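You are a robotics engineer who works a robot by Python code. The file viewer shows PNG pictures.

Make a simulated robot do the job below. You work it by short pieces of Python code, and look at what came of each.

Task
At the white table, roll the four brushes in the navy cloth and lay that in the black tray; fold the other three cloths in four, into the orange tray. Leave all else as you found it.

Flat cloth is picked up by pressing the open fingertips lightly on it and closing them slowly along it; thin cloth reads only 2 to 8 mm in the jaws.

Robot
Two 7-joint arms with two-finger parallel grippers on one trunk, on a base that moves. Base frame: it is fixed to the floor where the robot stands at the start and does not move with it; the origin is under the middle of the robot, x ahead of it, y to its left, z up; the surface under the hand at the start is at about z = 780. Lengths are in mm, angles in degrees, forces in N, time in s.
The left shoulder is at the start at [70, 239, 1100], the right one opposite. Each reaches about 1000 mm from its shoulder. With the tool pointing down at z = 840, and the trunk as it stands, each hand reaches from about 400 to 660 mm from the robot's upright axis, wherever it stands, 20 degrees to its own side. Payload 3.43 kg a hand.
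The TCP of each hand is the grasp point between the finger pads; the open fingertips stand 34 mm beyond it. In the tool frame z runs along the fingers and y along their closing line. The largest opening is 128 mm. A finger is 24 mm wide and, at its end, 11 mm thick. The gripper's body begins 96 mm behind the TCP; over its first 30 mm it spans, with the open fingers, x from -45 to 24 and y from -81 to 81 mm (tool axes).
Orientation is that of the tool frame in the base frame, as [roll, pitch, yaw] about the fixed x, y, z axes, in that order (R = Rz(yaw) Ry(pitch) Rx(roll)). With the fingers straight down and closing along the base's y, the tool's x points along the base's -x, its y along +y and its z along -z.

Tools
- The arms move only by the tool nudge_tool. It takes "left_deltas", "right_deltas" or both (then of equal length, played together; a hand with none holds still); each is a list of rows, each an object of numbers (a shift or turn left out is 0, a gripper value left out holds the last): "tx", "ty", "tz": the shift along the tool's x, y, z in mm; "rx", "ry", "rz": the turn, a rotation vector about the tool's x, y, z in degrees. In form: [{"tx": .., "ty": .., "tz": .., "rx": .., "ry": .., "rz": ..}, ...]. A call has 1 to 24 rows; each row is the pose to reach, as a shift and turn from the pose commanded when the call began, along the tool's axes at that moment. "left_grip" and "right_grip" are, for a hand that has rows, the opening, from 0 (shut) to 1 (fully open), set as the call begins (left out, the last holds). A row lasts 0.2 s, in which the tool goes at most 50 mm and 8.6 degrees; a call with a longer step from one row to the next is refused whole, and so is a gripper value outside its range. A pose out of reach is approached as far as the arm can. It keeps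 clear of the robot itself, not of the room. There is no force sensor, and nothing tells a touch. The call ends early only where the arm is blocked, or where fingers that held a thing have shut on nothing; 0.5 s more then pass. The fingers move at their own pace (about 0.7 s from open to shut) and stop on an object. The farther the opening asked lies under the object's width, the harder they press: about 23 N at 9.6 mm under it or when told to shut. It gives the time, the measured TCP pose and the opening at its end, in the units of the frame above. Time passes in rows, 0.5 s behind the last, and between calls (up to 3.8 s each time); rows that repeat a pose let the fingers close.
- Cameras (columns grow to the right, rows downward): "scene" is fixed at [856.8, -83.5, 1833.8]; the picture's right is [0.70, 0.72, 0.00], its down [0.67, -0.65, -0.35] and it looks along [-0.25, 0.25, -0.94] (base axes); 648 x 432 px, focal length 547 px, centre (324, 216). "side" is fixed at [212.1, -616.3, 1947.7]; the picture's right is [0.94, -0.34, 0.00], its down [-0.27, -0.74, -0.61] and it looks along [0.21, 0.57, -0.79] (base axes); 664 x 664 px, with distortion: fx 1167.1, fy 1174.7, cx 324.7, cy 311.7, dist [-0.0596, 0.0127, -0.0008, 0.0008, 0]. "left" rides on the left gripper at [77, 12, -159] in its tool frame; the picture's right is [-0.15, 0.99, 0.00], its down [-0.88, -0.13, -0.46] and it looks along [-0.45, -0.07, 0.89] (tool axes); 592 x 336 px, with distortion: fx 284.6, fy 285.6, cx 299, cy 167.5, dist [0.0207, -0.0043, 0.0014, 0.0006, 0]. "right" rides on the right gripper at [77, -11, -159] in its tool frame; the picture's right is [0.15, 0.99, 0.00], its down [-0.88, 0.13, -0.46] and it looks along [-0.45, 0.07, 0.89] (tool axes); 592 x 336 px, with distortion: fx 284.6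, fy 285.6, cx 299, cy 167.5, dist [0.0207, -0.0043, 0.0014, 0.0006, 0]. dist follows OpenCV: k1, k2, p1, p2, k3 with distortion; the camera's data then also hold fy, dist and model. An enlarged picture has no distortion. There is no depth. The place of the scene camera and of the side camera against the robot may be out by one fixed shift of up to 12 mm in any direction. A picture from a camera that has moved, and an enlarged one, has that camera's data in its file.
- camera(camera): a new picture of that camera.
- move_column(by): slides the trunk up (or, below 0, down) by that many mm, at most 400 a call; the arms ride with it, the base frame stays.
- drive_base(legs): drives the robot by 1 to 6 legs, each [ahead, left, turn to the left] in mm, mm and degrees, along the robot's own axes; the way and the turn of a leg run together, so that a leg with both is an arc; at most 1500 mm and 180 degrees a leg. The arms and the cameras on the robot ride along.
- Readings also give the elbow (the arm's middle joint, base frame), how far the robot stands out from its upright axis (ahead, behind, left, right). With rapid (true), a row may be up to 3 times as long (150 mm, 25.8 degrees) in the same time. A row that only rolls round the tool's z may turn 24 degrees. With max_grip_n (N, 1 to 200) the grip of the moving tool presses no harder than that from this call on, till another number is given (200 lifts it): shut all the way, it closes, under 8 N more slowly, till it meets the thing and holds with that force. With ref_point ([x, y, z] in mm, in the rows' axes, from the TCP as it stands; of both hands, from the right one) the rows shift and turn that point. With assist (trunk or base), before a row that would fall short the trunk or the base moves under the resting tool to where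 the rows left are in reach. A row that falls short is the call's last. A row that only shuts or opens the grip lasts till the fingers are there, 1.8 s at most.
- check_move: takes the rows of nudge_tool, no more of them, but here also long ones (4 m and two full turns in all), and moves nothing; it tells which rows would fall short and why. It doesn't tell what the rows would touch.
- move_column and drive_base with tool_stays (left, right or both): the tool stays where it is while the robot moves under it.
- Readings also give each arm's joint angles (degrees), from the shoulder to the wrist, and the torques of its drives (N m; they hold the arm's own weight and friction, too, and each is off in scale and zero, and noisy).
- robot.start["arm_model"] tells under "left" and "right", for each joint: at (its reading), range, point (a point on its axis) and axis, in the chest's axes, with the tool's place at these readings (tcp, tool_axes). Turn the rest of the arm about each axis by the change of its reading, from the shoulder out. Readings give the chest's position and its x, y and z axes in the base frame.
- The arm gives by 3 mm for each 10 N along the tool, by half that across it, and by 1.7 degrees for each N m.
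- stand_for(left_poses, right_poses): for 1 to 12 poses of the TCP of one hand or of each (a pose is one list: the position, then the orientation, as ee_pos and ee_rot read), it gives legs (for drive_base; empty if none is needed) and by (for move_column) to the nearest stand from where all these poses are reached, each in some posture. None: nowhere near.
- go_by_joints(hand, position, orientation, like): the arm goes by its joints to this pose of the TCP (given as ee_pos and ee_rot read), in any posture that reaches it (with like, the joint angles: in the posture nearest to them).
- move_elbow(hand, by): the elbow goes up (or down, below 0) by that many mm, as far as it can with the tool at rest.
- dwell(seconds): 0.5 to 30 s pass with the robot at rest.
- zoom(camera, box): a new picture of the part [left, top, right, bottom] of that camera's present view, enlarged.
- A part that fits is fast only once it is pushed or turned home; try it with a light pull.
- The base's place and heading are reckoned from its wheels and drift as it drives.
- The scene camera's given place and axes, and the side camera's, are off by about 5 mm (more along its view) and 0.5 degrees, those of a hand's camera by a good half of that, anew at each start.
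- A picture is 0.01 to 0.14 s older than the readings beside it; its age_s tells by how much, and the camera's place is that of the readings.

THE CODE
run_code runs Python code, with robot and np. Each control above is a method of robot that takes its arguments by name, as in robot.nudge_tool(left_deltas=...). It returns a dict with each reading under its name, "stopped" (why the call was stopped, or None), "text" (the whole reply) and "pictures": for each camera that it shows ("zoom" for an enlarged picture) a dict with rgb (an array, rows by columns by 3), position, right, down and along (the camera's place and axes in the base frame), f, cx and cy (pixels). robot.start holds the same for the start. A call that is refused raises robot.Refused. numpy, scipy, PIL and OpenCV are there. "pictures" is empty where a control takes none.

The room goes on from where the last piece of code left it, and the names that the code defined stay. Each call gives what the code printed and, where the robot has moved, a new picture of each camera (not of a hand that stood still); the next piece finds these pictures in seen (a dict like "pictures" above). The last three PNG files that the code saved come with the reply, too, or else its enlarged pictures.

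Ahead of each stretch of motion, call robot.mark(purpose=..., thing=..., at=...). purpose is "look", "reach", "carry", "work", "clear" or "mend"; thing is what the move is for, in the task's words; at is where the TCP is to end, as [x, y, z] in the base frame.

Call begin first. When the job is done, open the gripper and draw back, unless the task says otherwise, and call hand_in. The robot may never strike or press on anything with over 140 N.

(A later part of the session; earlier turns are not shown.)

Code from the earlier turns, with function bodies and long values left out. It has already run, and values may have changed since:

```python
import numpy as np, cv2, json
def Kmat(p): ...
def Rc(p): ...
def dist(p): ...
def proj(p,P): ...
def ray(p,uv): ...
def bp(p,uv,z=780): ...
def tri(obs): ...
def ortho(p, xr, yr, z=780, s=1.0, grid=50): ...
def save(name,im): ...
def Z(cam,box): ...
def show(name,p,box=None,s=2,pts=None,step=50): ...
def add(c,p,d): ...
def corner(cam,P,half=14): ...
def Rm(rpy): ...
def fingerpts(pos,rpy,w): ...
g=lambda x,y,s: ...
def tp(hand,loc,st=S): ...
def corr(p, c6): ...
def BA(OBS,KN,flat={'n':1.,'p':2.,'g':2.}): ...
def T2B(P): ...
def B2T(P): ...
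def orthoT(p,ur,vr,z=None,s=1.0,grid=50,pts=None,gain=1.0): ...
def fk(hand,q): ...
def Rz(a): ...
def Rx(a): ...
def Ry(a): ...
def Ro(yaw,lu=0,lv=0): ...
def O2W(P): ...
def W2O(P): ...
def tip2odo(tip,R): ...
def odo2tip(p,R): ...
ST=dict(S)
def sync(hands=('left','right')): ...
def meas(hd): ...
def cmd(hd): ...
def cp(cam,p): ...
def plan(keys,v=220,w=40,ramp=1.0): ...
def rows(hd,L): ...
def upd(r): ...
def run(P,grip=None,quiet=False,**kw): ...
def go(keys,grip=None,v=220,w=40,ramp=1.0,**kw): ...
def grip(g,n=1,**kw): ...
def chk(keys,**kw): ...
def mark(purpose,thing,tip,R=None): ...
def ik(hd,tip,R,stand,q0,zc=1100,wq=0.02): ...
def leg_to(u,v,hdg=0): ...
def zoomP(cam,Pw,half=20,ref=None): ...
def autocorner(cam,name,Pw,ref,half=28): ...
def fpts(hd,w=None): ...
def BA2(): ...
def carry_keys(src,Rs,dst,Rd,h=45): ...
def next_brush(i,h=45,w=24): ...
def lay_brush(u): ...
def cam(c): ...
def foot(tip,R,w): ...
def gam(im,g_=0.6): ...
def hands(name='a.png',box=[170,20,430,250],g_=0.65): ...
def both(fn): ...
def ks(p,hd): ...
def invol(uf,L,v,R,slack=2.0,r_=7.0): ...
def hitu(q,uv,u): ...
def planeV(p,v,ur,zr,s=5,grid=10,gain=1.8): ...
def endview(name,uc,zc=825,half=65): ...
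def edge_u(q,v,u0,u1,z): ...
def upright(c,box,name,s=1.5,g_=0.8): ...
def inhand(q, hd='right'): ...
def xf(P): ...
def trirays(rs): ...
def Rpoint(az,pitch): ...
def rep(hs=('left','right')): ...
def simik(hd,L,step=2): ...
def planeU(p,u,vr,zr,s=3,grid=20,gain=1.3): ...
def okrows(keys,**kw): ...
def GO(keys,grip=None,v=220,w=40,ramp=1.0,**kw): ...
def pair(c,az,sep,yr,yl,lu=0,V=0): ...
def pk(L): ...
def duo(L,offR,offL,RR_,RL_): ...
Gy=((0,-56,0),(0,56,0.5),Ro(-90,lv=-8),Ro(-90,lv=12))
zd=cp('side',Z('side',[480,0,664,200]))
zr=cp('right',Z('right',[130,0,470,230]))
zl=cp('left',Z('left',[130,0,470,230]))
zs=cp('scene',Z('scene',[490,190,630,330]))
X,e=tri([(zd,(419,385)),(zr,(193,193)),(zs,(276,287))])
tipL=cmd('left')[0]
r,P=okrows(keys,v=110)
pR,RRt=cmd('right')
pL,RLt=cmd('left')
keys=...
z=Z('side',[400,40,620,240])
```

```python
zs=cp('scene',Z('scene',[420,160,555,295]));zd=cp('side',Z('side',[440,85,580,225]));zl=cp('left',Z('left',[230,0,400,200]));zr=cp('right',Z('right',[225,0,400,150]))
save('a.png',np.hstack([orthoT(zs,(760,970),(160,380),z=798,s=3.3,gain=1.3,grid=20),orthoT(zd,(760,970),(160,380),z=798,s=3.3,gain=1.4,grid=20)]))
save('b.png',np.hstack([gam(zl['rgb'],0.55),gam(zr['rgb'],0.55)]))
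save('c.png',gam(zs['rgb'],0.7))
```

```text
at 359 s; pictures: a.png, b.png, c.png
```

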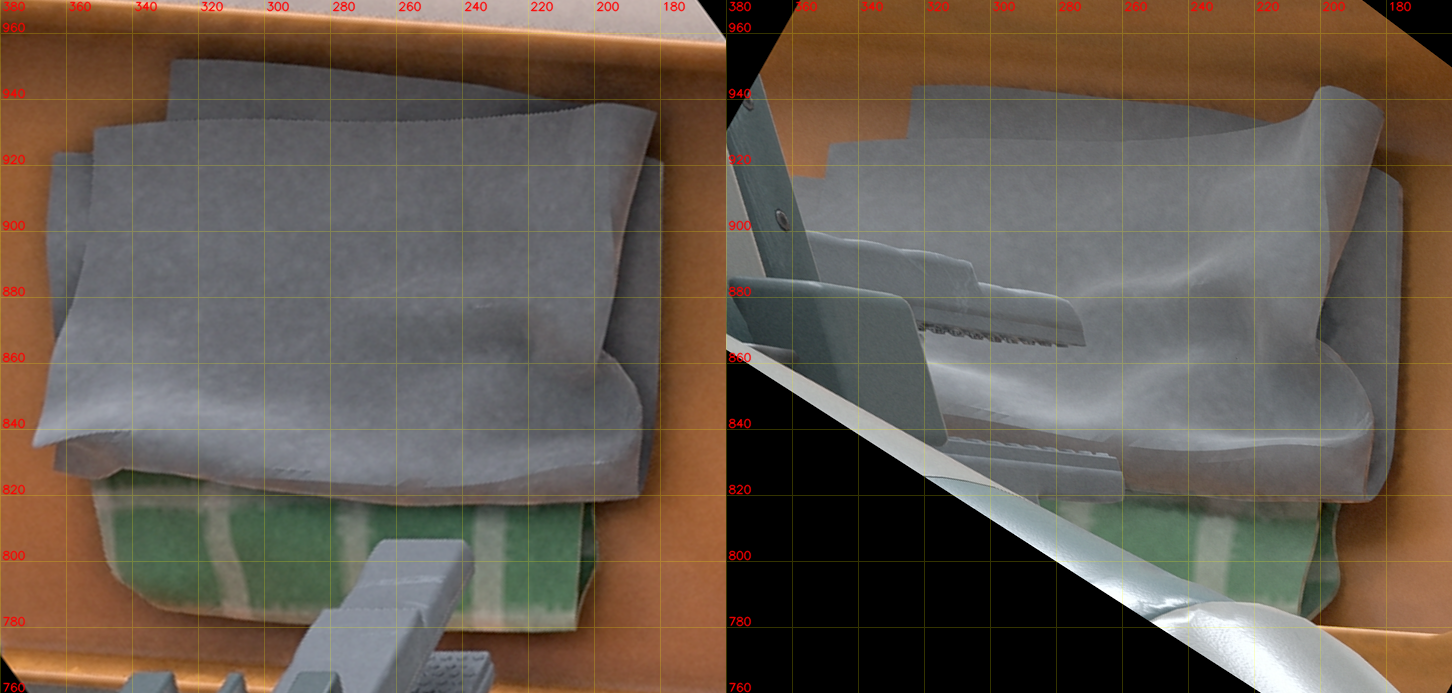

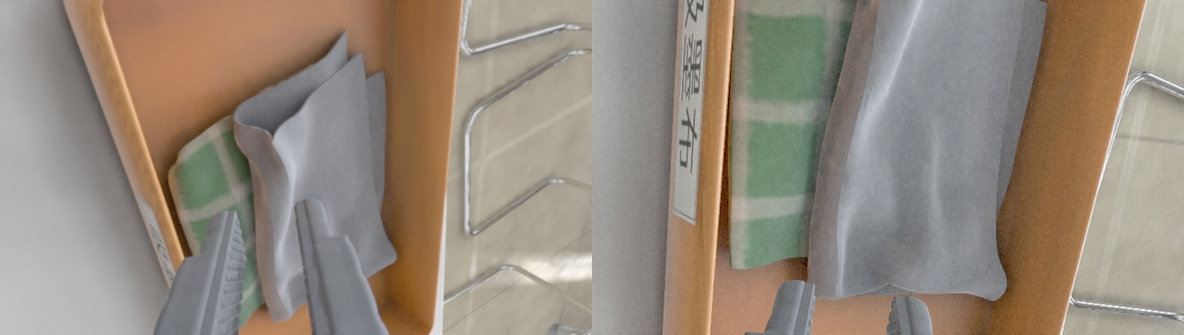

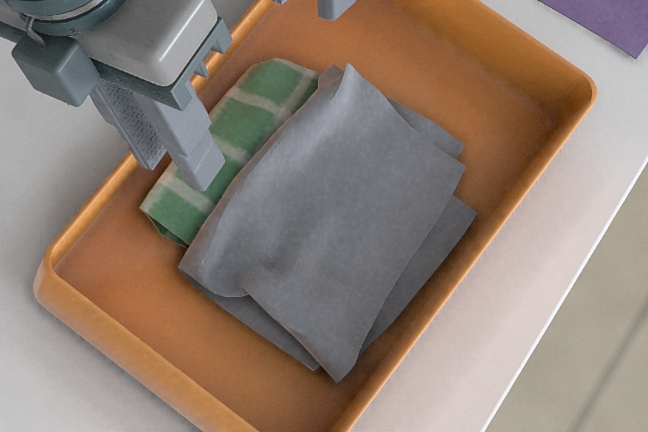

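```python
for nm,obs in dict(crestL=[(zs,(349,64)),(zl,(272,137))],baseL=[(zs,(335,65)),(zl,(235,117))],topc=[(zs,(465,169)),(zl,(361,55))],sec=[(zs,(477,213)),(zl,(383,71))],bot=[(zs,(464,146)),(zl,(345,31))]).items():
    X,e=tri(obs);print(nm,B2T(X),np.round(e,1))
save('a.png',cv2.resize(gam(Z('left',[265,40,345,120])['rgb'],0.5),None,fx=1.7,fy=1.7,interpolation=cv2.INTER_CUBIC))
```

```text
crestL [835.9  348.42 835.42] [0.1 0.1]
baseL [828.94 356.31 810.85] [0.2 0.2]
topc [931.94 352.01 792.7 ] [0.5 0.5]
sec [953.27 333.26 787.3 ] [0.2 0.2]
bot [924.38 368.14 788.39] [0.3 0.3]
at 359 s; pictures: a.png
```

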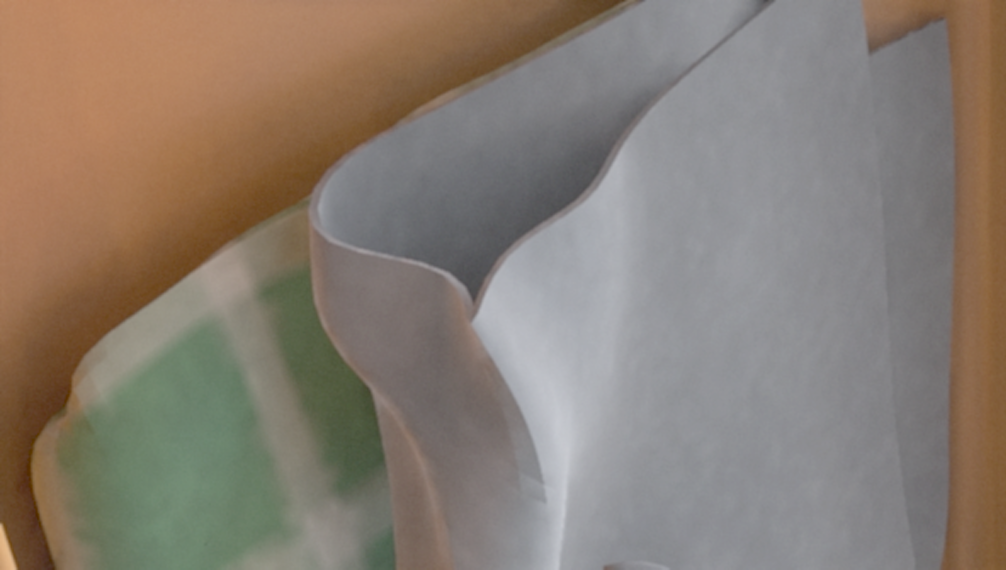

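```python
Rs=Rz(-4)@Ry(-20)@Ro(-90,lv=8)
mark('work','grey cloth',(817,332,802),Rs)
keys={'left':[((835,335,875),Rs),((862,332,845),Rs),((857,332,826),Rs,70),((842,332,822),Rs,50),((826,333,812),Rs,50),((817,333,801.5),Rs,40)]}
GO(keys,v=130,grip={'left':0})
z1=Z('left',[200,30,420,200])
mark('clear','grey cloth',(812,345,885),Rs)
GO({'left':[((816,335,830),Rs,90),((812,345,885),Rs)]},v=160)
zs=cp('scene',Z('scene',[420,160,555,295]));zl=cp('left',Z('left',[210,0,400,200]))
save('a.png',gam(zs['rgb'],0.7));save('b.png',np.hstack([gam(z1['rgb'],0.55),gam(zl['rgb'],0.55)]))
```

```text
t 361.6 rows 12
  left tip [817.22 333.12 801.38] off [ 0.22  0.12 -0.12] ang 0.1 w 0.0 q [96, -4, -119, 79, 80, -51, -5] elb [ 630.  668. 1204.]
t 363.0 rows 5
  left tip [811.5  345.02 884.28] off [-0.5   0.02 -0.72] ang 0.1 w 0.0 q [104, 0, -115, 85, 86, -55, -6] elb [ 625.  692. 1262.]
at 363 s; pictures: scene, left, side, a.png, b.png
```

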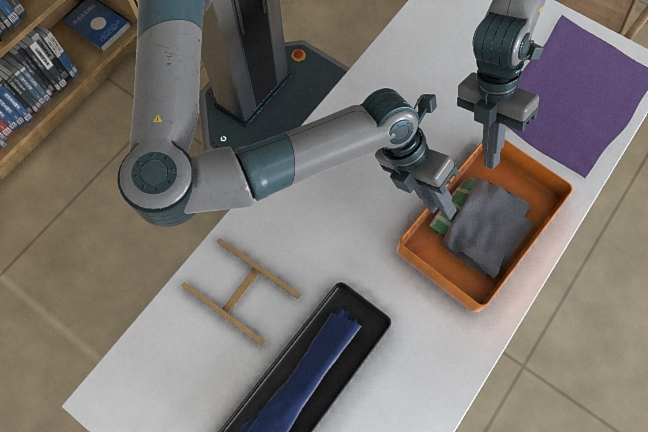

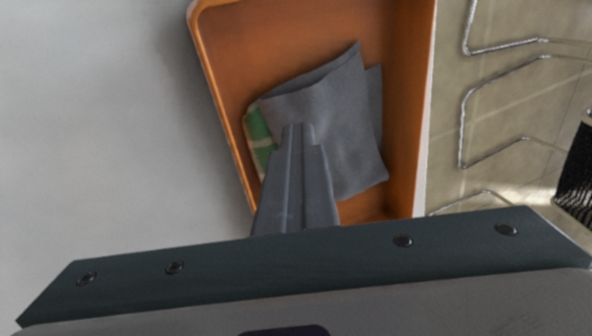

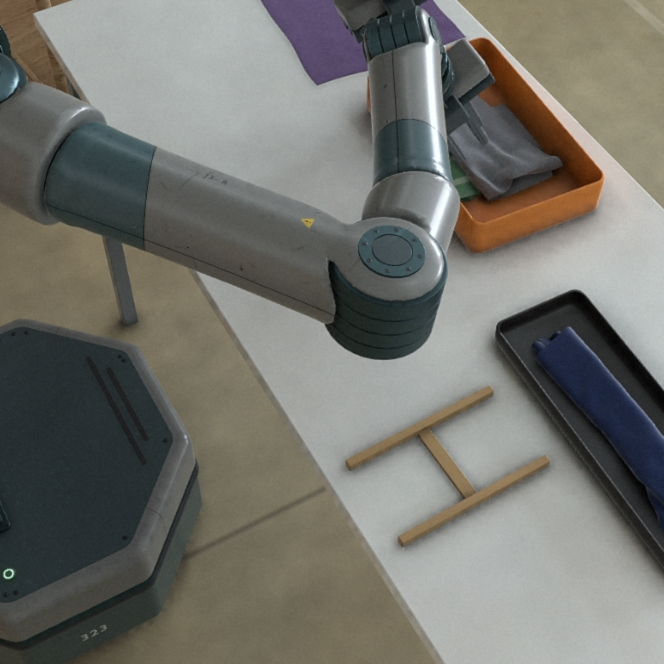

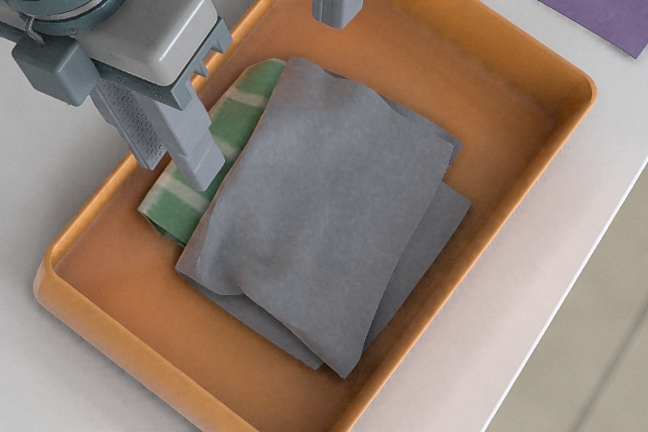

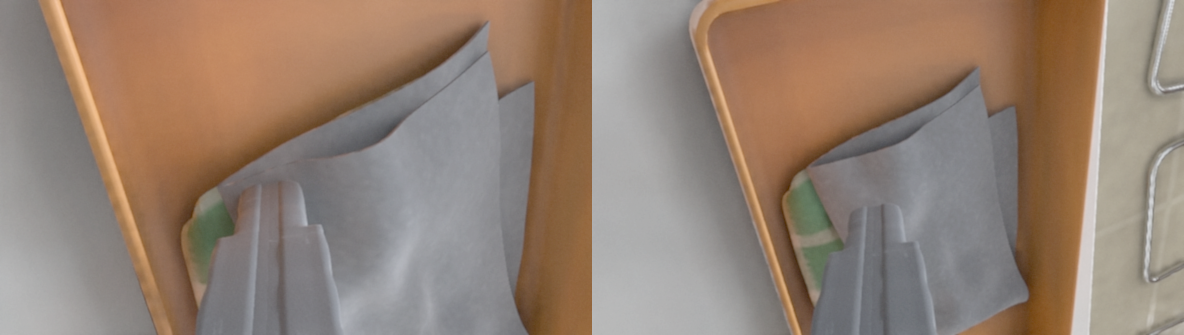

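```python
RN=Rz(-3)@Ro(0,lu=-3);RF=Rz(-3)@Ro(-180,lu=-9)
keys={'right':[((745,320,895),Ro(-68,lu=-20,lv=-6)),((735,520,870),Ro(-30,lu=-8)),((769,685,813),RN)],
      'left':[((860,480,895),Ro(-118,lu=-16,lv=6)),((940,610,868),Ro(-155,lu=-11,lv=2)),((983,674,813),RF)]}
r,P=okrows(keys,v=230,w=41);print(r['text']);simik('left',P['left'],4);simik('right',P['right'],4)
for hd,tip,Rr in [('right',(769,685,779),RN),('left',(983,674,780),RF)]:
    q,e=ik(hd,tip,Rr,(138.5,486,0),np.array(ST[hd+'_joint angles'])+np.array([0,0,0,0,0,0,-100 if hd=='left' else -70]),zc=1179);print(hd,np.round(q),round(e,1))
mark('reach','purple cloth',(769,685,813),RN)
GO(keys,v=230,w=41,grip=58)
l=cam('left');rr=cam('right')
save('a.png',np.vstack([orthoT(l,(890,1030),(470,880),s=2.5,gain=1.5,z=782,grid=20,pts=foot((983,674,782),RF,58)),orthoT(rr,(700,860),(470,880),s=2.5,gain=1.4,z=782,grid=20,pts=foot((769,685,782),RN,58))]))
```

```text
every row is in reach
left 0 [ 103    2 -115   84   88  -55  -13] elb [ 626.  704. 1262.] err 0.0
left 4 [ 103   14 -115   81   95  -59  -59] elb [ 621.  797. 1256.] err 0.0
left 8 [  97   16 -113   63  100  -65 -108] elb [ 623.  814. 1216.] err 0.0
left 12 [  90   14 -111   42  102  -67 -152] elb [ 629.  792. 1162.] err 0.0
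left 13 [  88   13 -110   39  102  -68 -157] elb [ 629.  786. 1153.] err 0.0
right 0 [  82   56  -87  119 -119   71  -25] elb [ 470.  -94. 1138.] err 0.0
right 4 [  87   38  -91  117 -109   81  -39] elb [ 563.    5. 1157.] err 0.0
right 8 [  88   13  -94   98 -100   86  -63] elb [ 630.  176. 1161.] err 0.0
right 12 [  84  -11  -95   61  -97   83 -101] elb [ 617.  358. 1129.] err 0.0
right 13 [  83  -15  -95   54  -97   83 -107] elb [ 608.  384. 1123.] err 0.0
right [  76.  -15.  -89.   54. -107.   85. -108.] 0.0
left [  85.   12. -109.   38.  100.  -66. -157.] 0.0
t 367.4 rows 14
  right tip [769.24 684.87 813.75] off [ 0.24 -0.13  0.75] ang 0.2 w 57.5 q [84, -14, -95, 57, -96, 82, -105] elb [ 611.  377. 1127.]
  left tip [982.82 673.33 813.21] off [-0.18 -0.67  0.21] ang 0.3 w 57.5 q [89, 14, -110, 42, 100, -68, -155] elb [ 628.  797. 1159.]
at 367 s; pictures: scene, right, left, side, a.png
```

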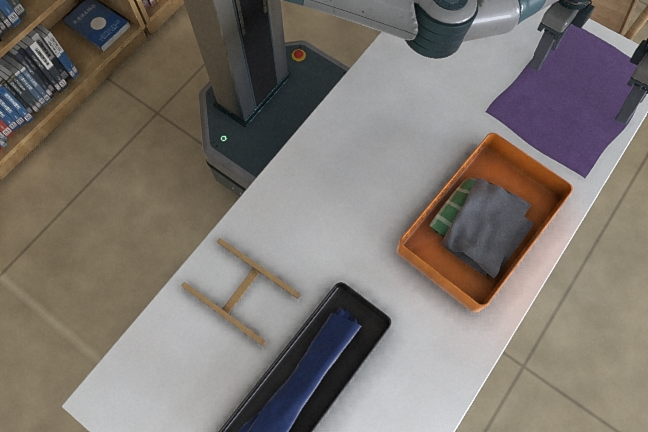

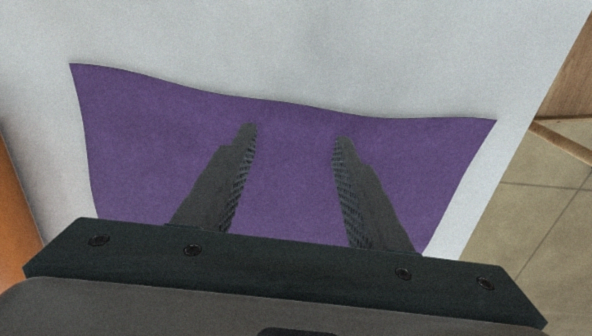

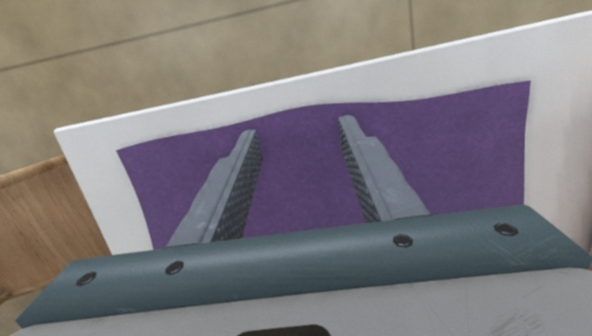

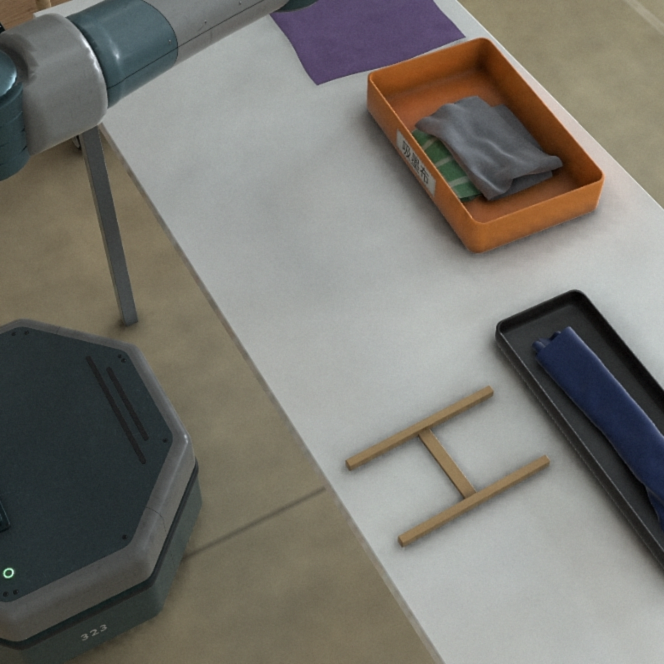

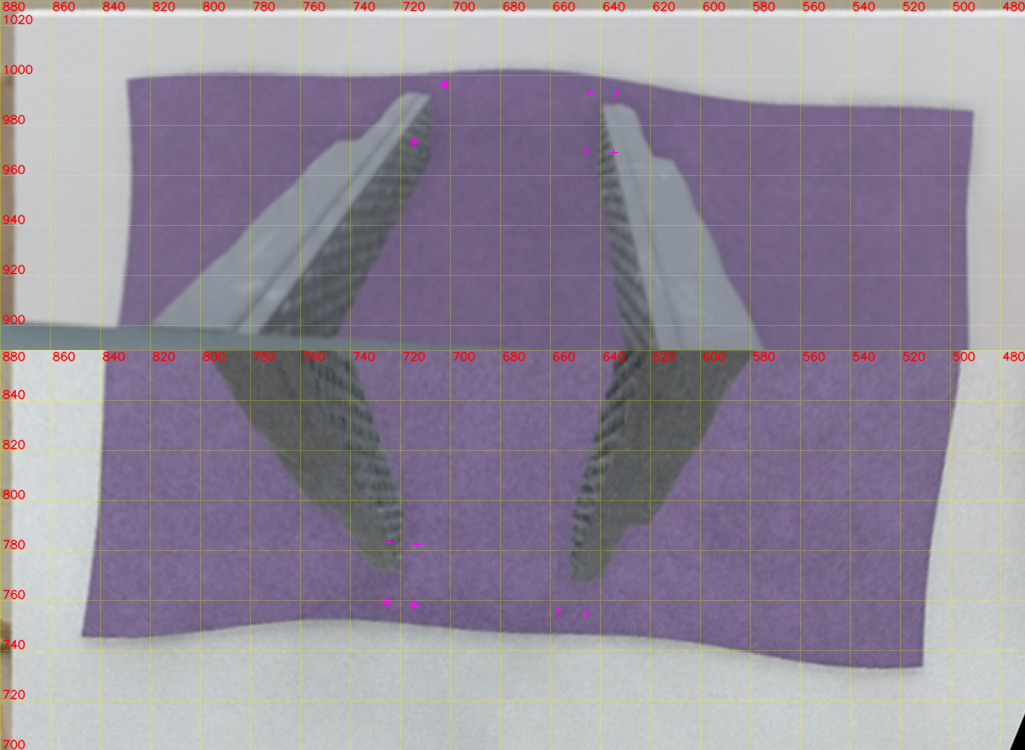

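```python
mark('reach','purple cloth',(768,683,780),RN)
GO({'right':[((768,683,794),RN,80),((768,683,779.7),RN,40)],'left':[((983,670,795),RF,80),((983,670,780.7),RF,40)]},v=100)
grip({'right':0,'left':0},max_grip_n=20)
hands('b.png',box=[60,20,540,250])
```

```text
t 368.6 rows 4
  right tip [768.93 683.   782.45] off [ 0.93 -0.    2.75] ang 0.2 w 57.5 q [81, -14, -97, 56, -98, 80, -106] elb [ 608.  380. 1109.]
  left tip [983.53 669.94 783.32] off [ 0.53 -0.06  2.62] ang 0.2 w 57.5 q [86, 12, -109, 39, 99, -66, -156] elb [ 629.  784. 1136.]
t 370.5 rows 1
  right tip [768.89 683.02 782.34] off [0.89 0.02 2.64] ang 0.2 w 11.6 q [81, -14, -97, 55, -98, 80, -106] elb [ 608.  382. 1109.]
  left tip [983.14 669.54 783.2 ] off [ 0.14 -0.46  2.5 ] ang 0.2 w 10.6 q [86, 12, -109, 39, 99, -66, -156] elb [ 629.  782. 1136.]
at 371 s; pictures: scene, right, left, side, b.png
```

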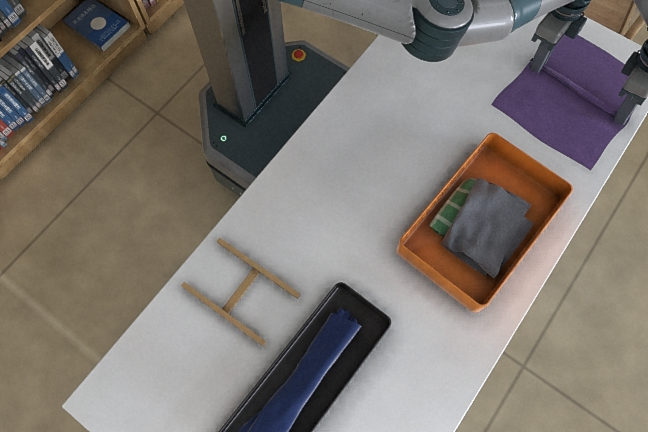

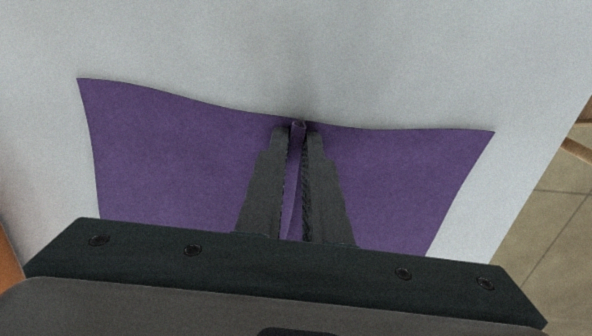

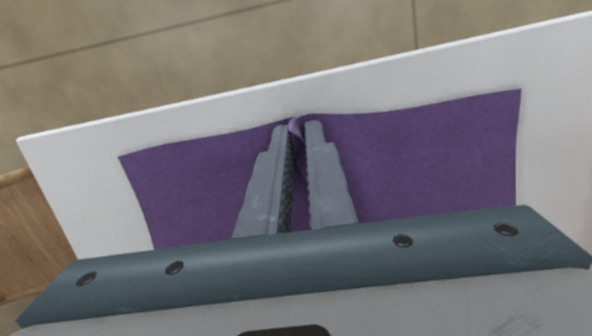

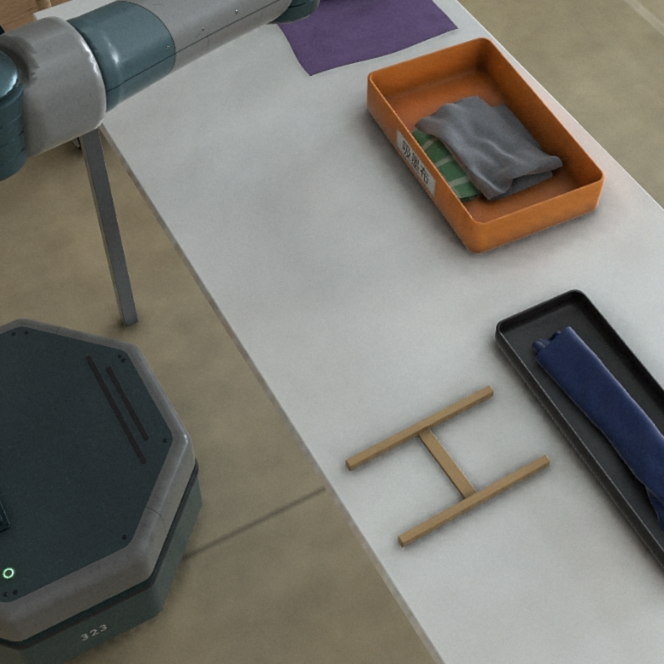

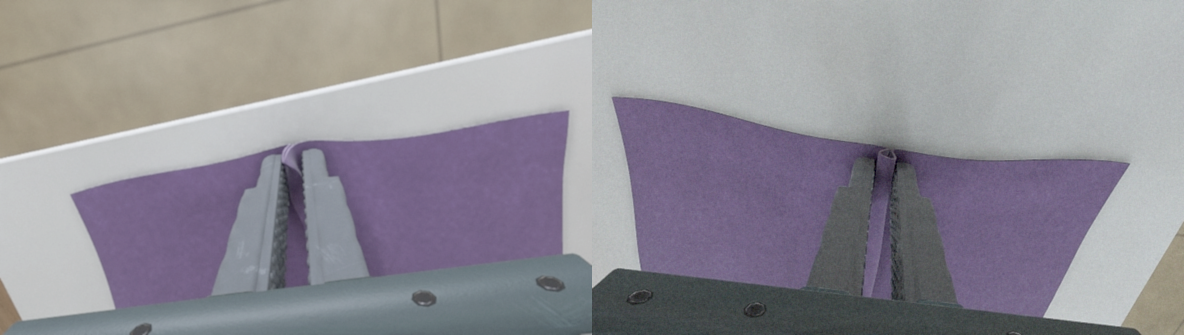

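```python
Pg=((-108.7,0,0),(108.7,0,1.0),Ro(0,lu=-3),Ro(-180,lu=-9))
keys=duo([((875,677,812),0,-3.4,90),((830,688,900),0,-3),((720,712,945),0,-1),((634,725,948),0,0)],*Pg)
r,P=okrows(keys,v=160);print(r['text']);simik('left',P['left'],4);simik('right',P['right'],4)
mark('work','purple cloth',keys['right'][-1][0],keys['right'][-1][1])
GO(keys,v=160)
hands('b.png',box=[130,20,470,230],g_=0.55)
z=Z('scene',[420,0,600,120]);save('a.png',gam(z['rgb'],0.7))
```

```text
every row is in reach
left 0 [  86   11 -109   37  100  -67 -158] elb [ 630.  778. 1135.] err 0.0
left 4 [  96   20 -109   56   99  -71 -148] elb [ 618.  841. 1208.] err 0.0
left 8 [ 106   34 -111   87   97  -73 -130] elb [ 567.  939. 1266.] err 0.0
left 12 [ 111   44 -112  110   93  -74 -116] elb [ 517. 1002. 1280.] err 0.0
right 0 [  81  -14  -97   54  -97   81 -107] elb [ 607.  384. 1111.] err 0.0
right 4 [ 89 -12 -92  65 -93  87 -99] elb [ 617.  370. 1168.] err 0.0
right 8 [ 94 -13 -89  82 -89  91 -84] elb [ 615.  373. 1204.] err 0.0
right 12 [ 95 -17 -88  95 -88  92 -68] elb [ 605.  400. 1211.] err 0.0
t 374.6 rows 13
  right tip [525.08 725.58 948.24] off [-0.22  0.58  0.24] ang 0.3 w 11.4 q [95, -17, -87, 96, -88, 92, -68] elb [ 605.  398. 1214.]
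  left tip [742.1  725.38 948.92] off [-0.6   0.38 -0.08] ang 0.2 w 10.4 q [113, 44, -115, 111, 94, -72, -115] elb [ 514.  998. 1293.]
at 375 s; pictures: scene, right, left, side, b.png, a.png
```

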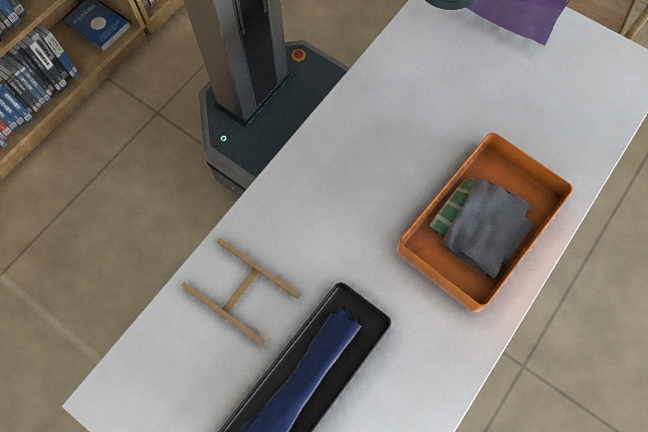

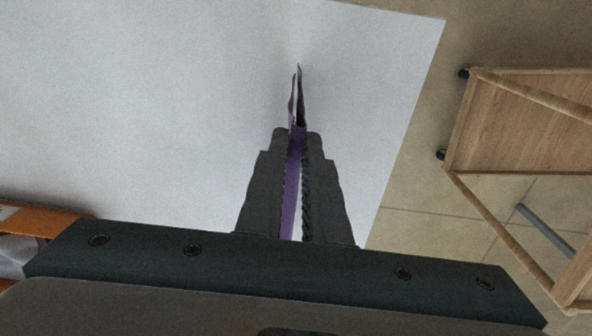

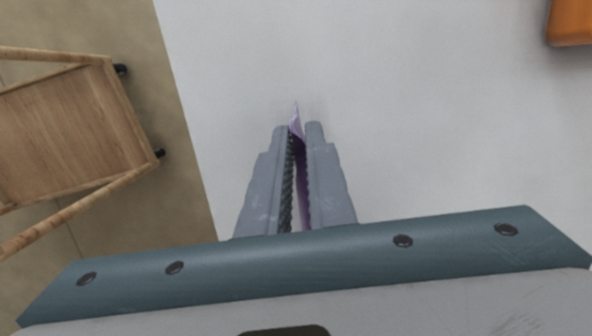

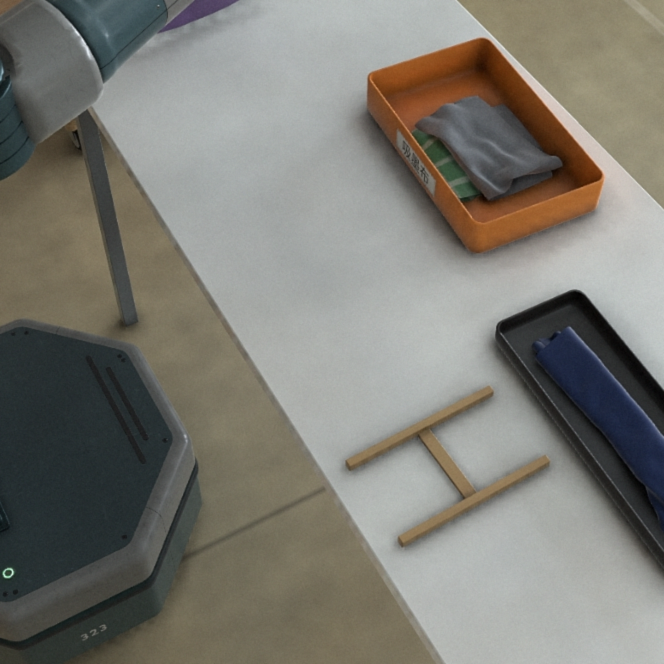

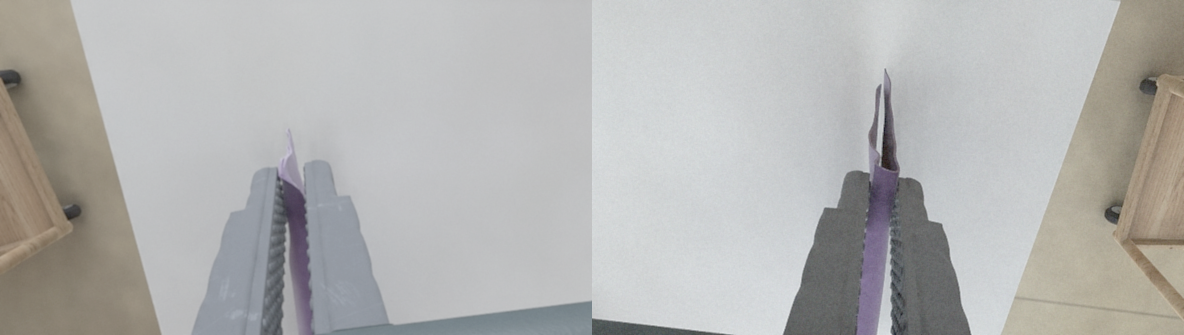

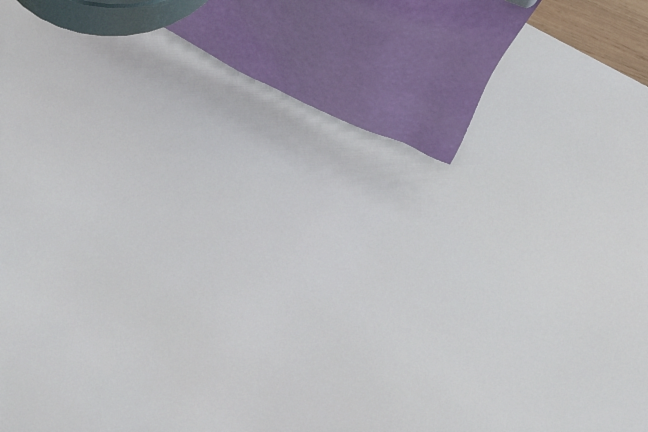

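```python
path=[(712,928,-1),(680,913,-4),(640,882,-12),(595,838,-22),(556,805,-30),(536,795,-33)]
RNf=lambda a: Rx(-a)@Ro(0,lu=-3);RFf=lambda a: Rx(-a)@Ro(-180,lu=-9)
keys={'right':[((525.3,v_,z),RNf(a)) for v_,z,a in path],'left':[((742.7,v_,z+1),RFf(a)) for v_,z,a in path]}
r,P=okrows(keys,v=140);print(r['text']);simik('left',P['left'],4);simik('right',P['right'],3)
mark('work','purple cloth',(525,536,795),RNf(-33))
GO(keys,v=140)
hands('b.png',box=[60,0,540,250],g_=0.55)
z=Z('scene',[400,0,580,120]);save('a.png',gam(z['rgb'],0.7))
```

```text
every row is in reach
left 0 [ 112   42 -116  110   93  -71 -115] elb [ 523.  993. 1286.] err 0.0
left 4 [ 107   24 -119  106   88  -75 -101] elb [ 596.  872. 1278.] err 0.0
left 8 [  99    3 -124   91   88  -84  -95] elb [ 631.  723. 1227.] err 0.0
left 10 [  96   -4 -125   83   89  -88  -96] elb [ 630.  666. 1202.] err 0.0
right 0 [ 94 -15 -89  97 -89  91 -68] elb [ 608.  393. 1205.] err 0.0
right 3 [ 89  -3 -91 113 -98  84 -63] elb [ 631.  302. 1166.] err 0.0
right 6 [  80   12  -94  127 -113   74  -63] elb [ 625.  192. 1101.] err 0.0
right 9 [  71   28  -97  133 -126   61  -70] elb [ 575.   75. 1043.] err 0.0
right 10 [  69   31  -97  134 -127   59  -72] elb [ 564.   56. 1038.] err 0.0
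t 378.4 rows 11
  right tip [526.07 535.7  794.48] off [ 0.77 -0.3  -0.52] ang 0.3 w 11.4 q [70, 30, -98, 134, -128, 59, -70] elb [ 567.   58. 1038.]
  left tip [743.15 536.33 795.93] off [ 0.45  0.33 -0.07] ang 0.1 w 10.7 q [97, -4, -126, 85, 89, -87, -95] elb [ 630.  666. 1209.]
at 378 s; pictures: scene, right, left, side, b.png, a.png
```

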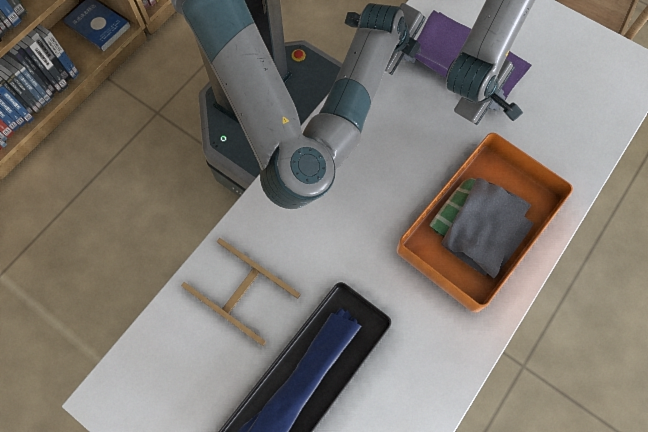

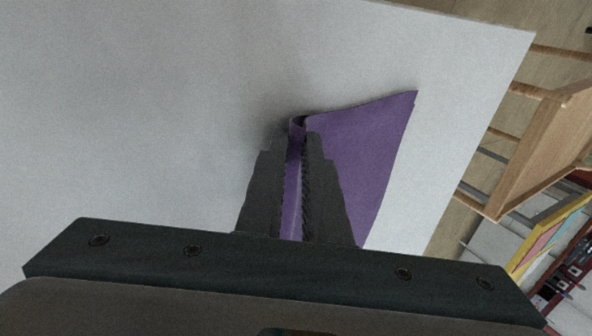

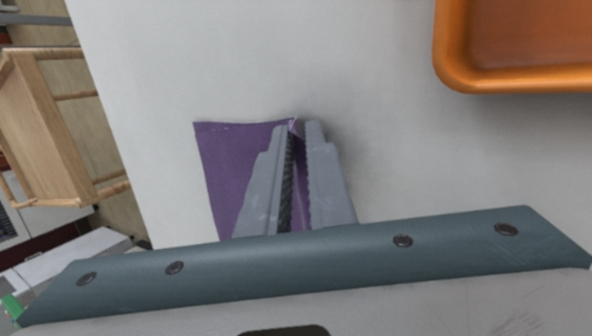

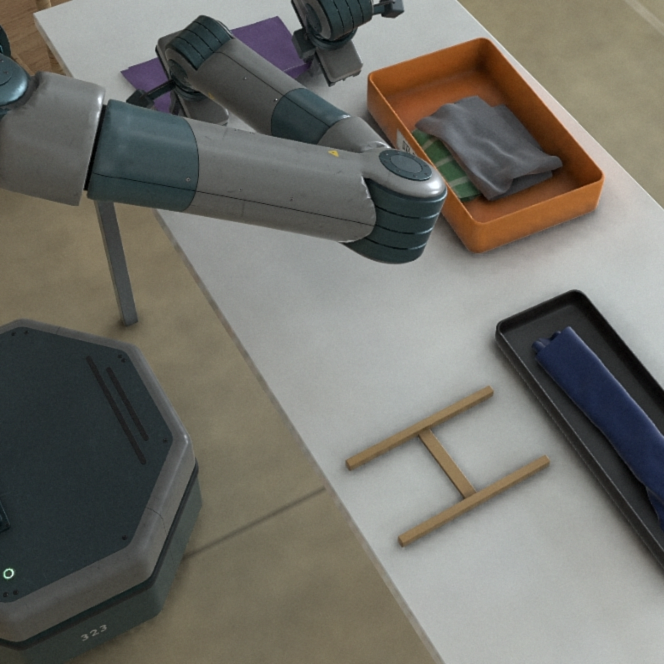

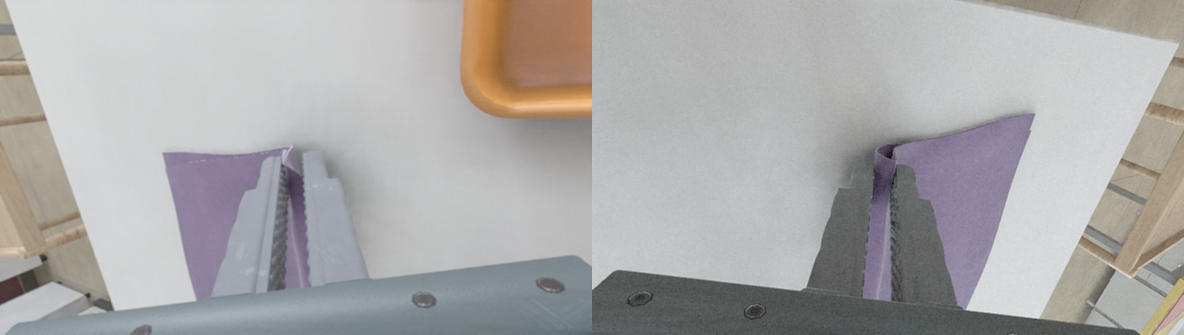

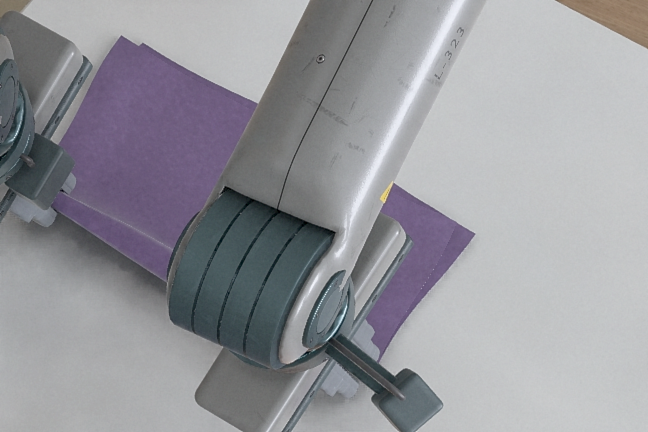

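```python
mark('clear','purple cloth',(526,498,832),RNf(-25))
grip(dict(right=24,left=24),quiet=True)
GO({'right':[((525.3,513,803),RNf(-32),70),((526,498,832),RNf(-25))],'left':[((742.7,513,804),RFf(-32),70),((742.7,498,833),RFf(-25))]},v=140,quiet=True)
RR=Ro(-90,lv=-7);RLf=Ro(-90,lv=10)
keys={'right':[((534,490,850),Ro(-22,lv=-18)),((575,492,848),Ro(-60,lv=-11)),((630,533,814),RR)],
      'left':[((741,585,858),Ro(-160,lv=-9)),((690,672,852),Ro(-120,lv=5)),((628,657,814),RLf)]}
r,P=okrows(keys,v=200,w=41);print(r['text']);simik('left',P['left'],5);simik('right',P['right'],5)
mark('reach','purple cloth',(630,533,814),RR)
GO(keys,v=200,w=41,grip=60)
l=cp('left',Z('left',[80,20,520,270]));rr=cp('right',Z('right',[70,0,530,261]))
save('a.png',np.hstack([orthoT(l,(470,780),(590,710),s=3.3,gain=1.6,z=783,grid=20,pts=foot((628,657,783),RLf,60)),orthoT(rr,(470,780),(490,650),s=3.3,gain=1.5,z=783,grid=20,pts=foot((630,533,783),RR,60))]))
```

```text
every row is in reach
left 0 [ 100    1 -119   88   92  -83  -95] elb [ 630.  701. 1239.] err 0.0
left 5 [ 102   27 -115  100   98  -72  -78] elb [ 593.  894. 1244.] err 0.0
left 10 [ 102   43 -117  116   92  -63  -39] elb [ 536.  992. 1231.] err 0.0
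left 13 [  98   44 -118  122   86  -58  -13] elb [ 531. 1001. 1209.] err 0.0
right 0 [  79   30  -97  137 -115   67  -67] elb [ 585.   57. 1099.] err 0.0
right 5 [  82   26  -93  131 -104   75  -40] elb [ 600.   84. 1116.] err 0.0
right 10 [  81   21  -92  120 -101   80  -10] elb [ 612.  118. 1113.] err 0.0
right 13 [  79   15  -92  109 -102   82    4] elb [ 620.  162. 1096.] err 0.0
t 384.6 rows 14
  right tip [630.69 533.24 814.07] off [0.69 0.24 0.07] ang 0.2 w 60.4 q [79, 16, -91, 110, -103, 82, 4] elb [ 619.  161. 1093.]
  left tip [628.11 657.7  813.74] off [ 0.11  0.7  -0.26] ang 0.2 w 59.7 q [98, 44, -118, 123, 85, -58, -12] elb [ 530. 1004. 1209.]
at 385 s; pictures: scene, right, left, side, a.png
```

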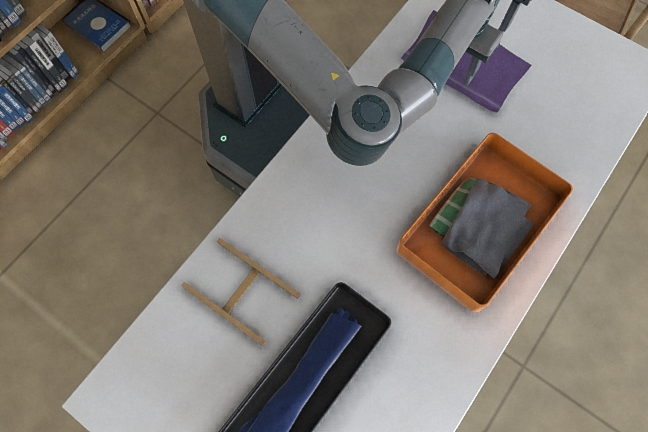

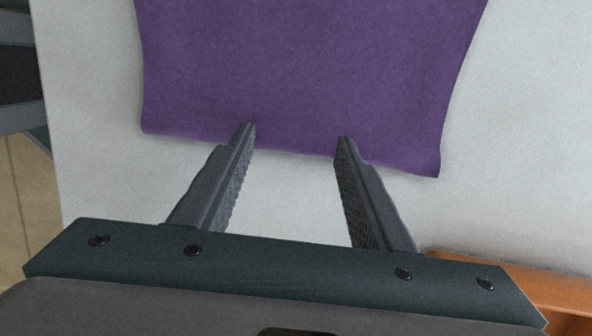

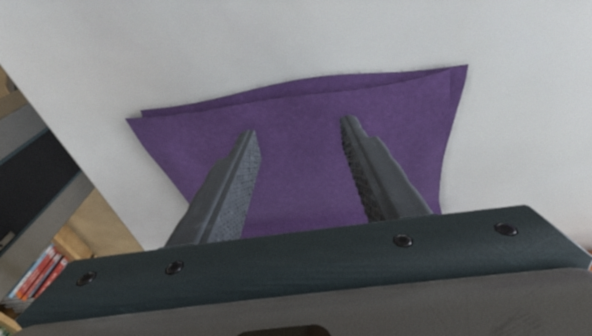

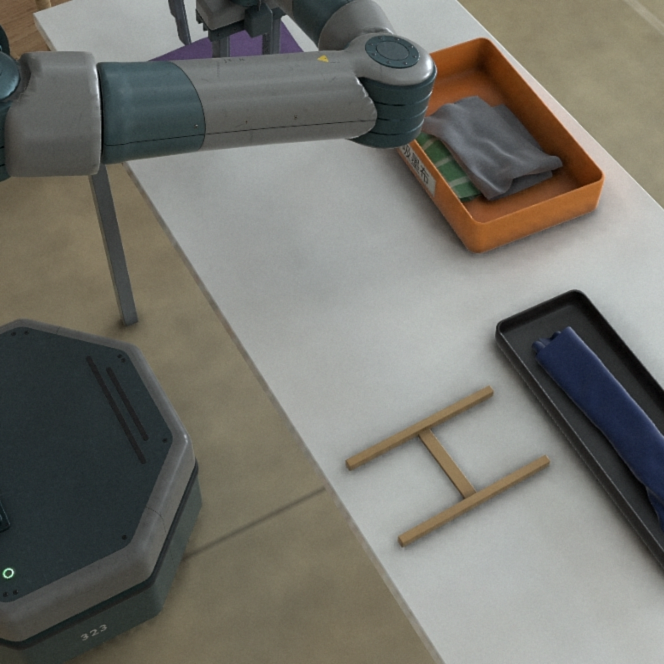

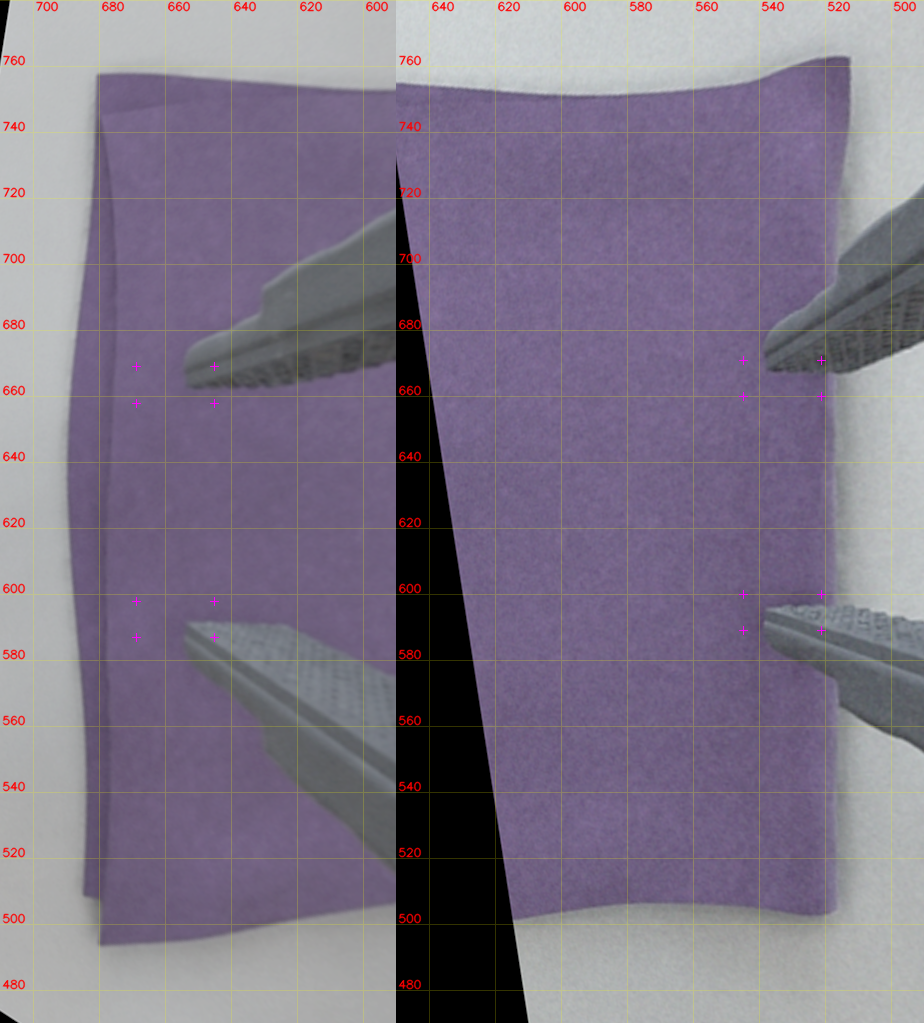

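```python
RR=Rz(2.4)@Ro(-90,lv=-7.5);RLf=Rz(2.4)@Ro(-90,lv=10.5)
mark('reach','purple cloth',(631,538,781),RR)
GO({'right':[((631,537,797),RR,80),((631,538,781.2),RR,40)],'left':[((626,658,797),RLf,80),((626,658,781.7),RLf,40)]},v=100)
grip({'right':0,'left':0},max_grip_n=22)
a=gam(Z('left',[230,85,370,195])['rgb'],0.5);b=gam(Z('right',[230,85,370,195])['rgb'],0.45)
save('a.png',cv2.resize(np.hstack([a,b]),None,fx=1.4,fy=1.4,interpolation=cv2.INTER_CUBIC))
```

```text
t 386.0 rows 5
  right tip [631.18 538.07 783.59] off [0.18 0.07 2.39] ang 0.1 w 60.4 q [77, 15, -94, 108, -105, 80, 1] elb [ 615.  165. 1078.]
  left tip [626.56 658.35 784.55] off [0.56 0.35 2.85] ang 0.2 w 59.7 q [96, 44, -119, 122, 81, -56, -9] elb [ 533. 1000. 1193.]
t 391.2 rows 1
  right tip [631.84 538.17 783.58] off [0.84 0.17 2.38] ang 0.4 w 4.5 q [77, 15, -94, 108, -105, 80, 1] elb [ 617.  166. 1078.]
  left tip [626.91 658.09 784.66] off [0.91 0.09 2.96] ang 0.5 w 11.7 q [96, 44, -119, 123, 80, -56, -8] elb [ 532. 1001. 1192.]
at 391 s; pictures: scene, right, left, side, a.png
```

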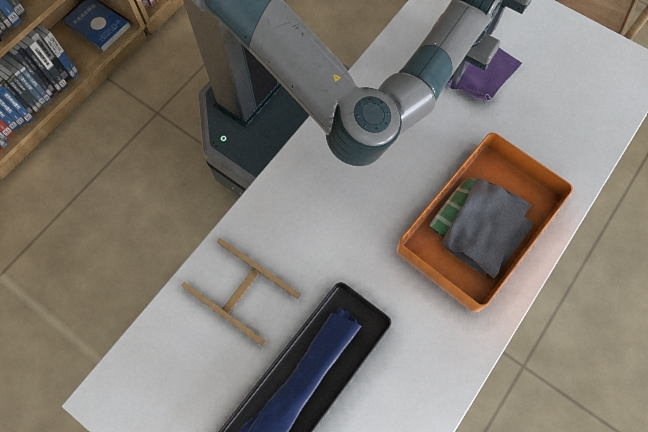

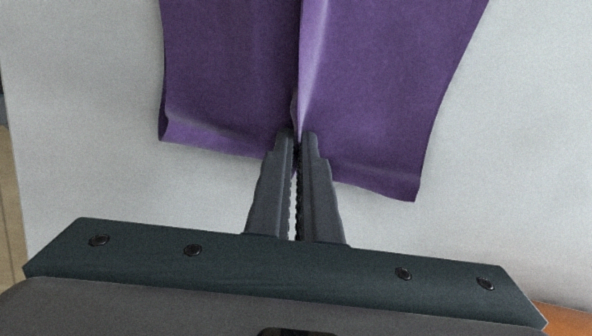

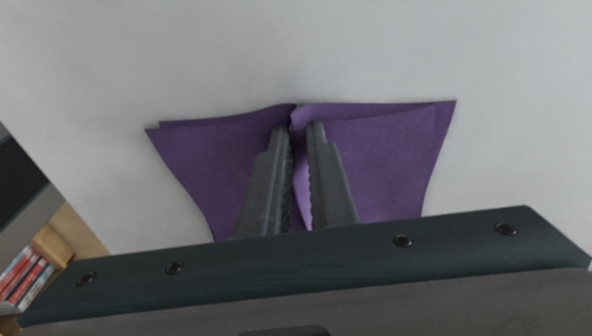

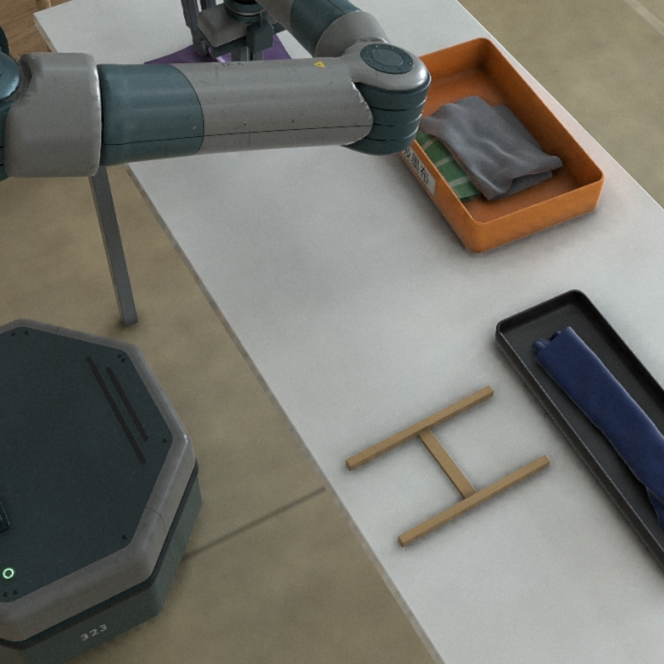

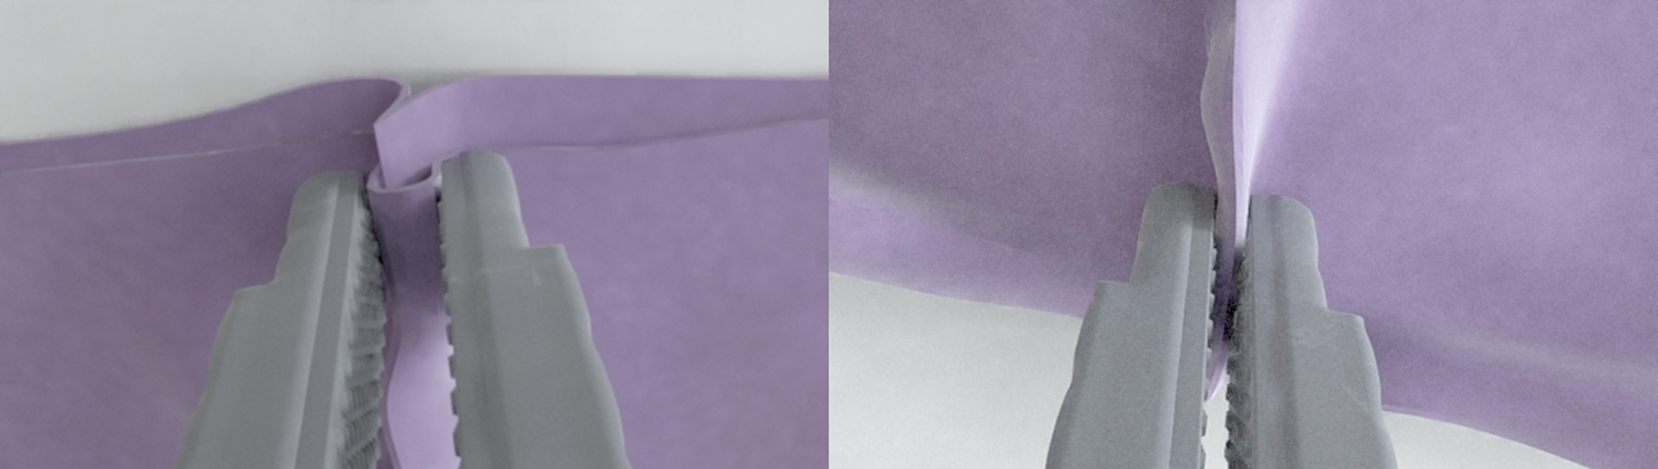

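```python
mark('mend','purple cloth',(620,659,782),RLf)
grip({'left':38},quiet=True)
GO({'left':[((625,658.5,788),RLf,40),((620,659,788),RLf,40),((620,659,781.8),RLf,40)]},v=40,quiet=True)
grip({'left':0},max_grip_n=22)
a=gam(Z('left',[230,85,370,195])['rgb'],0.5);b=gam(Z('right',[200,0,400,195])['rgb'],0.45)
save('a.png',cv2.resize(np.hstack([a,b]),None,fx=1.4,fy=1.4,interpolation=cv2.INTER_CUBIC))
```

```text
t 395.0 rows 1
  left tip [621.13 658.71 784.68] off [ 1.13 -0.29  2.88] ang 0.3 w 10.8 q [95, 44, -119, 123, 80, -56, -8] elb [ 530. 1005. 1191.]
at 395 s; pictures: scene, left, side, a.png
```

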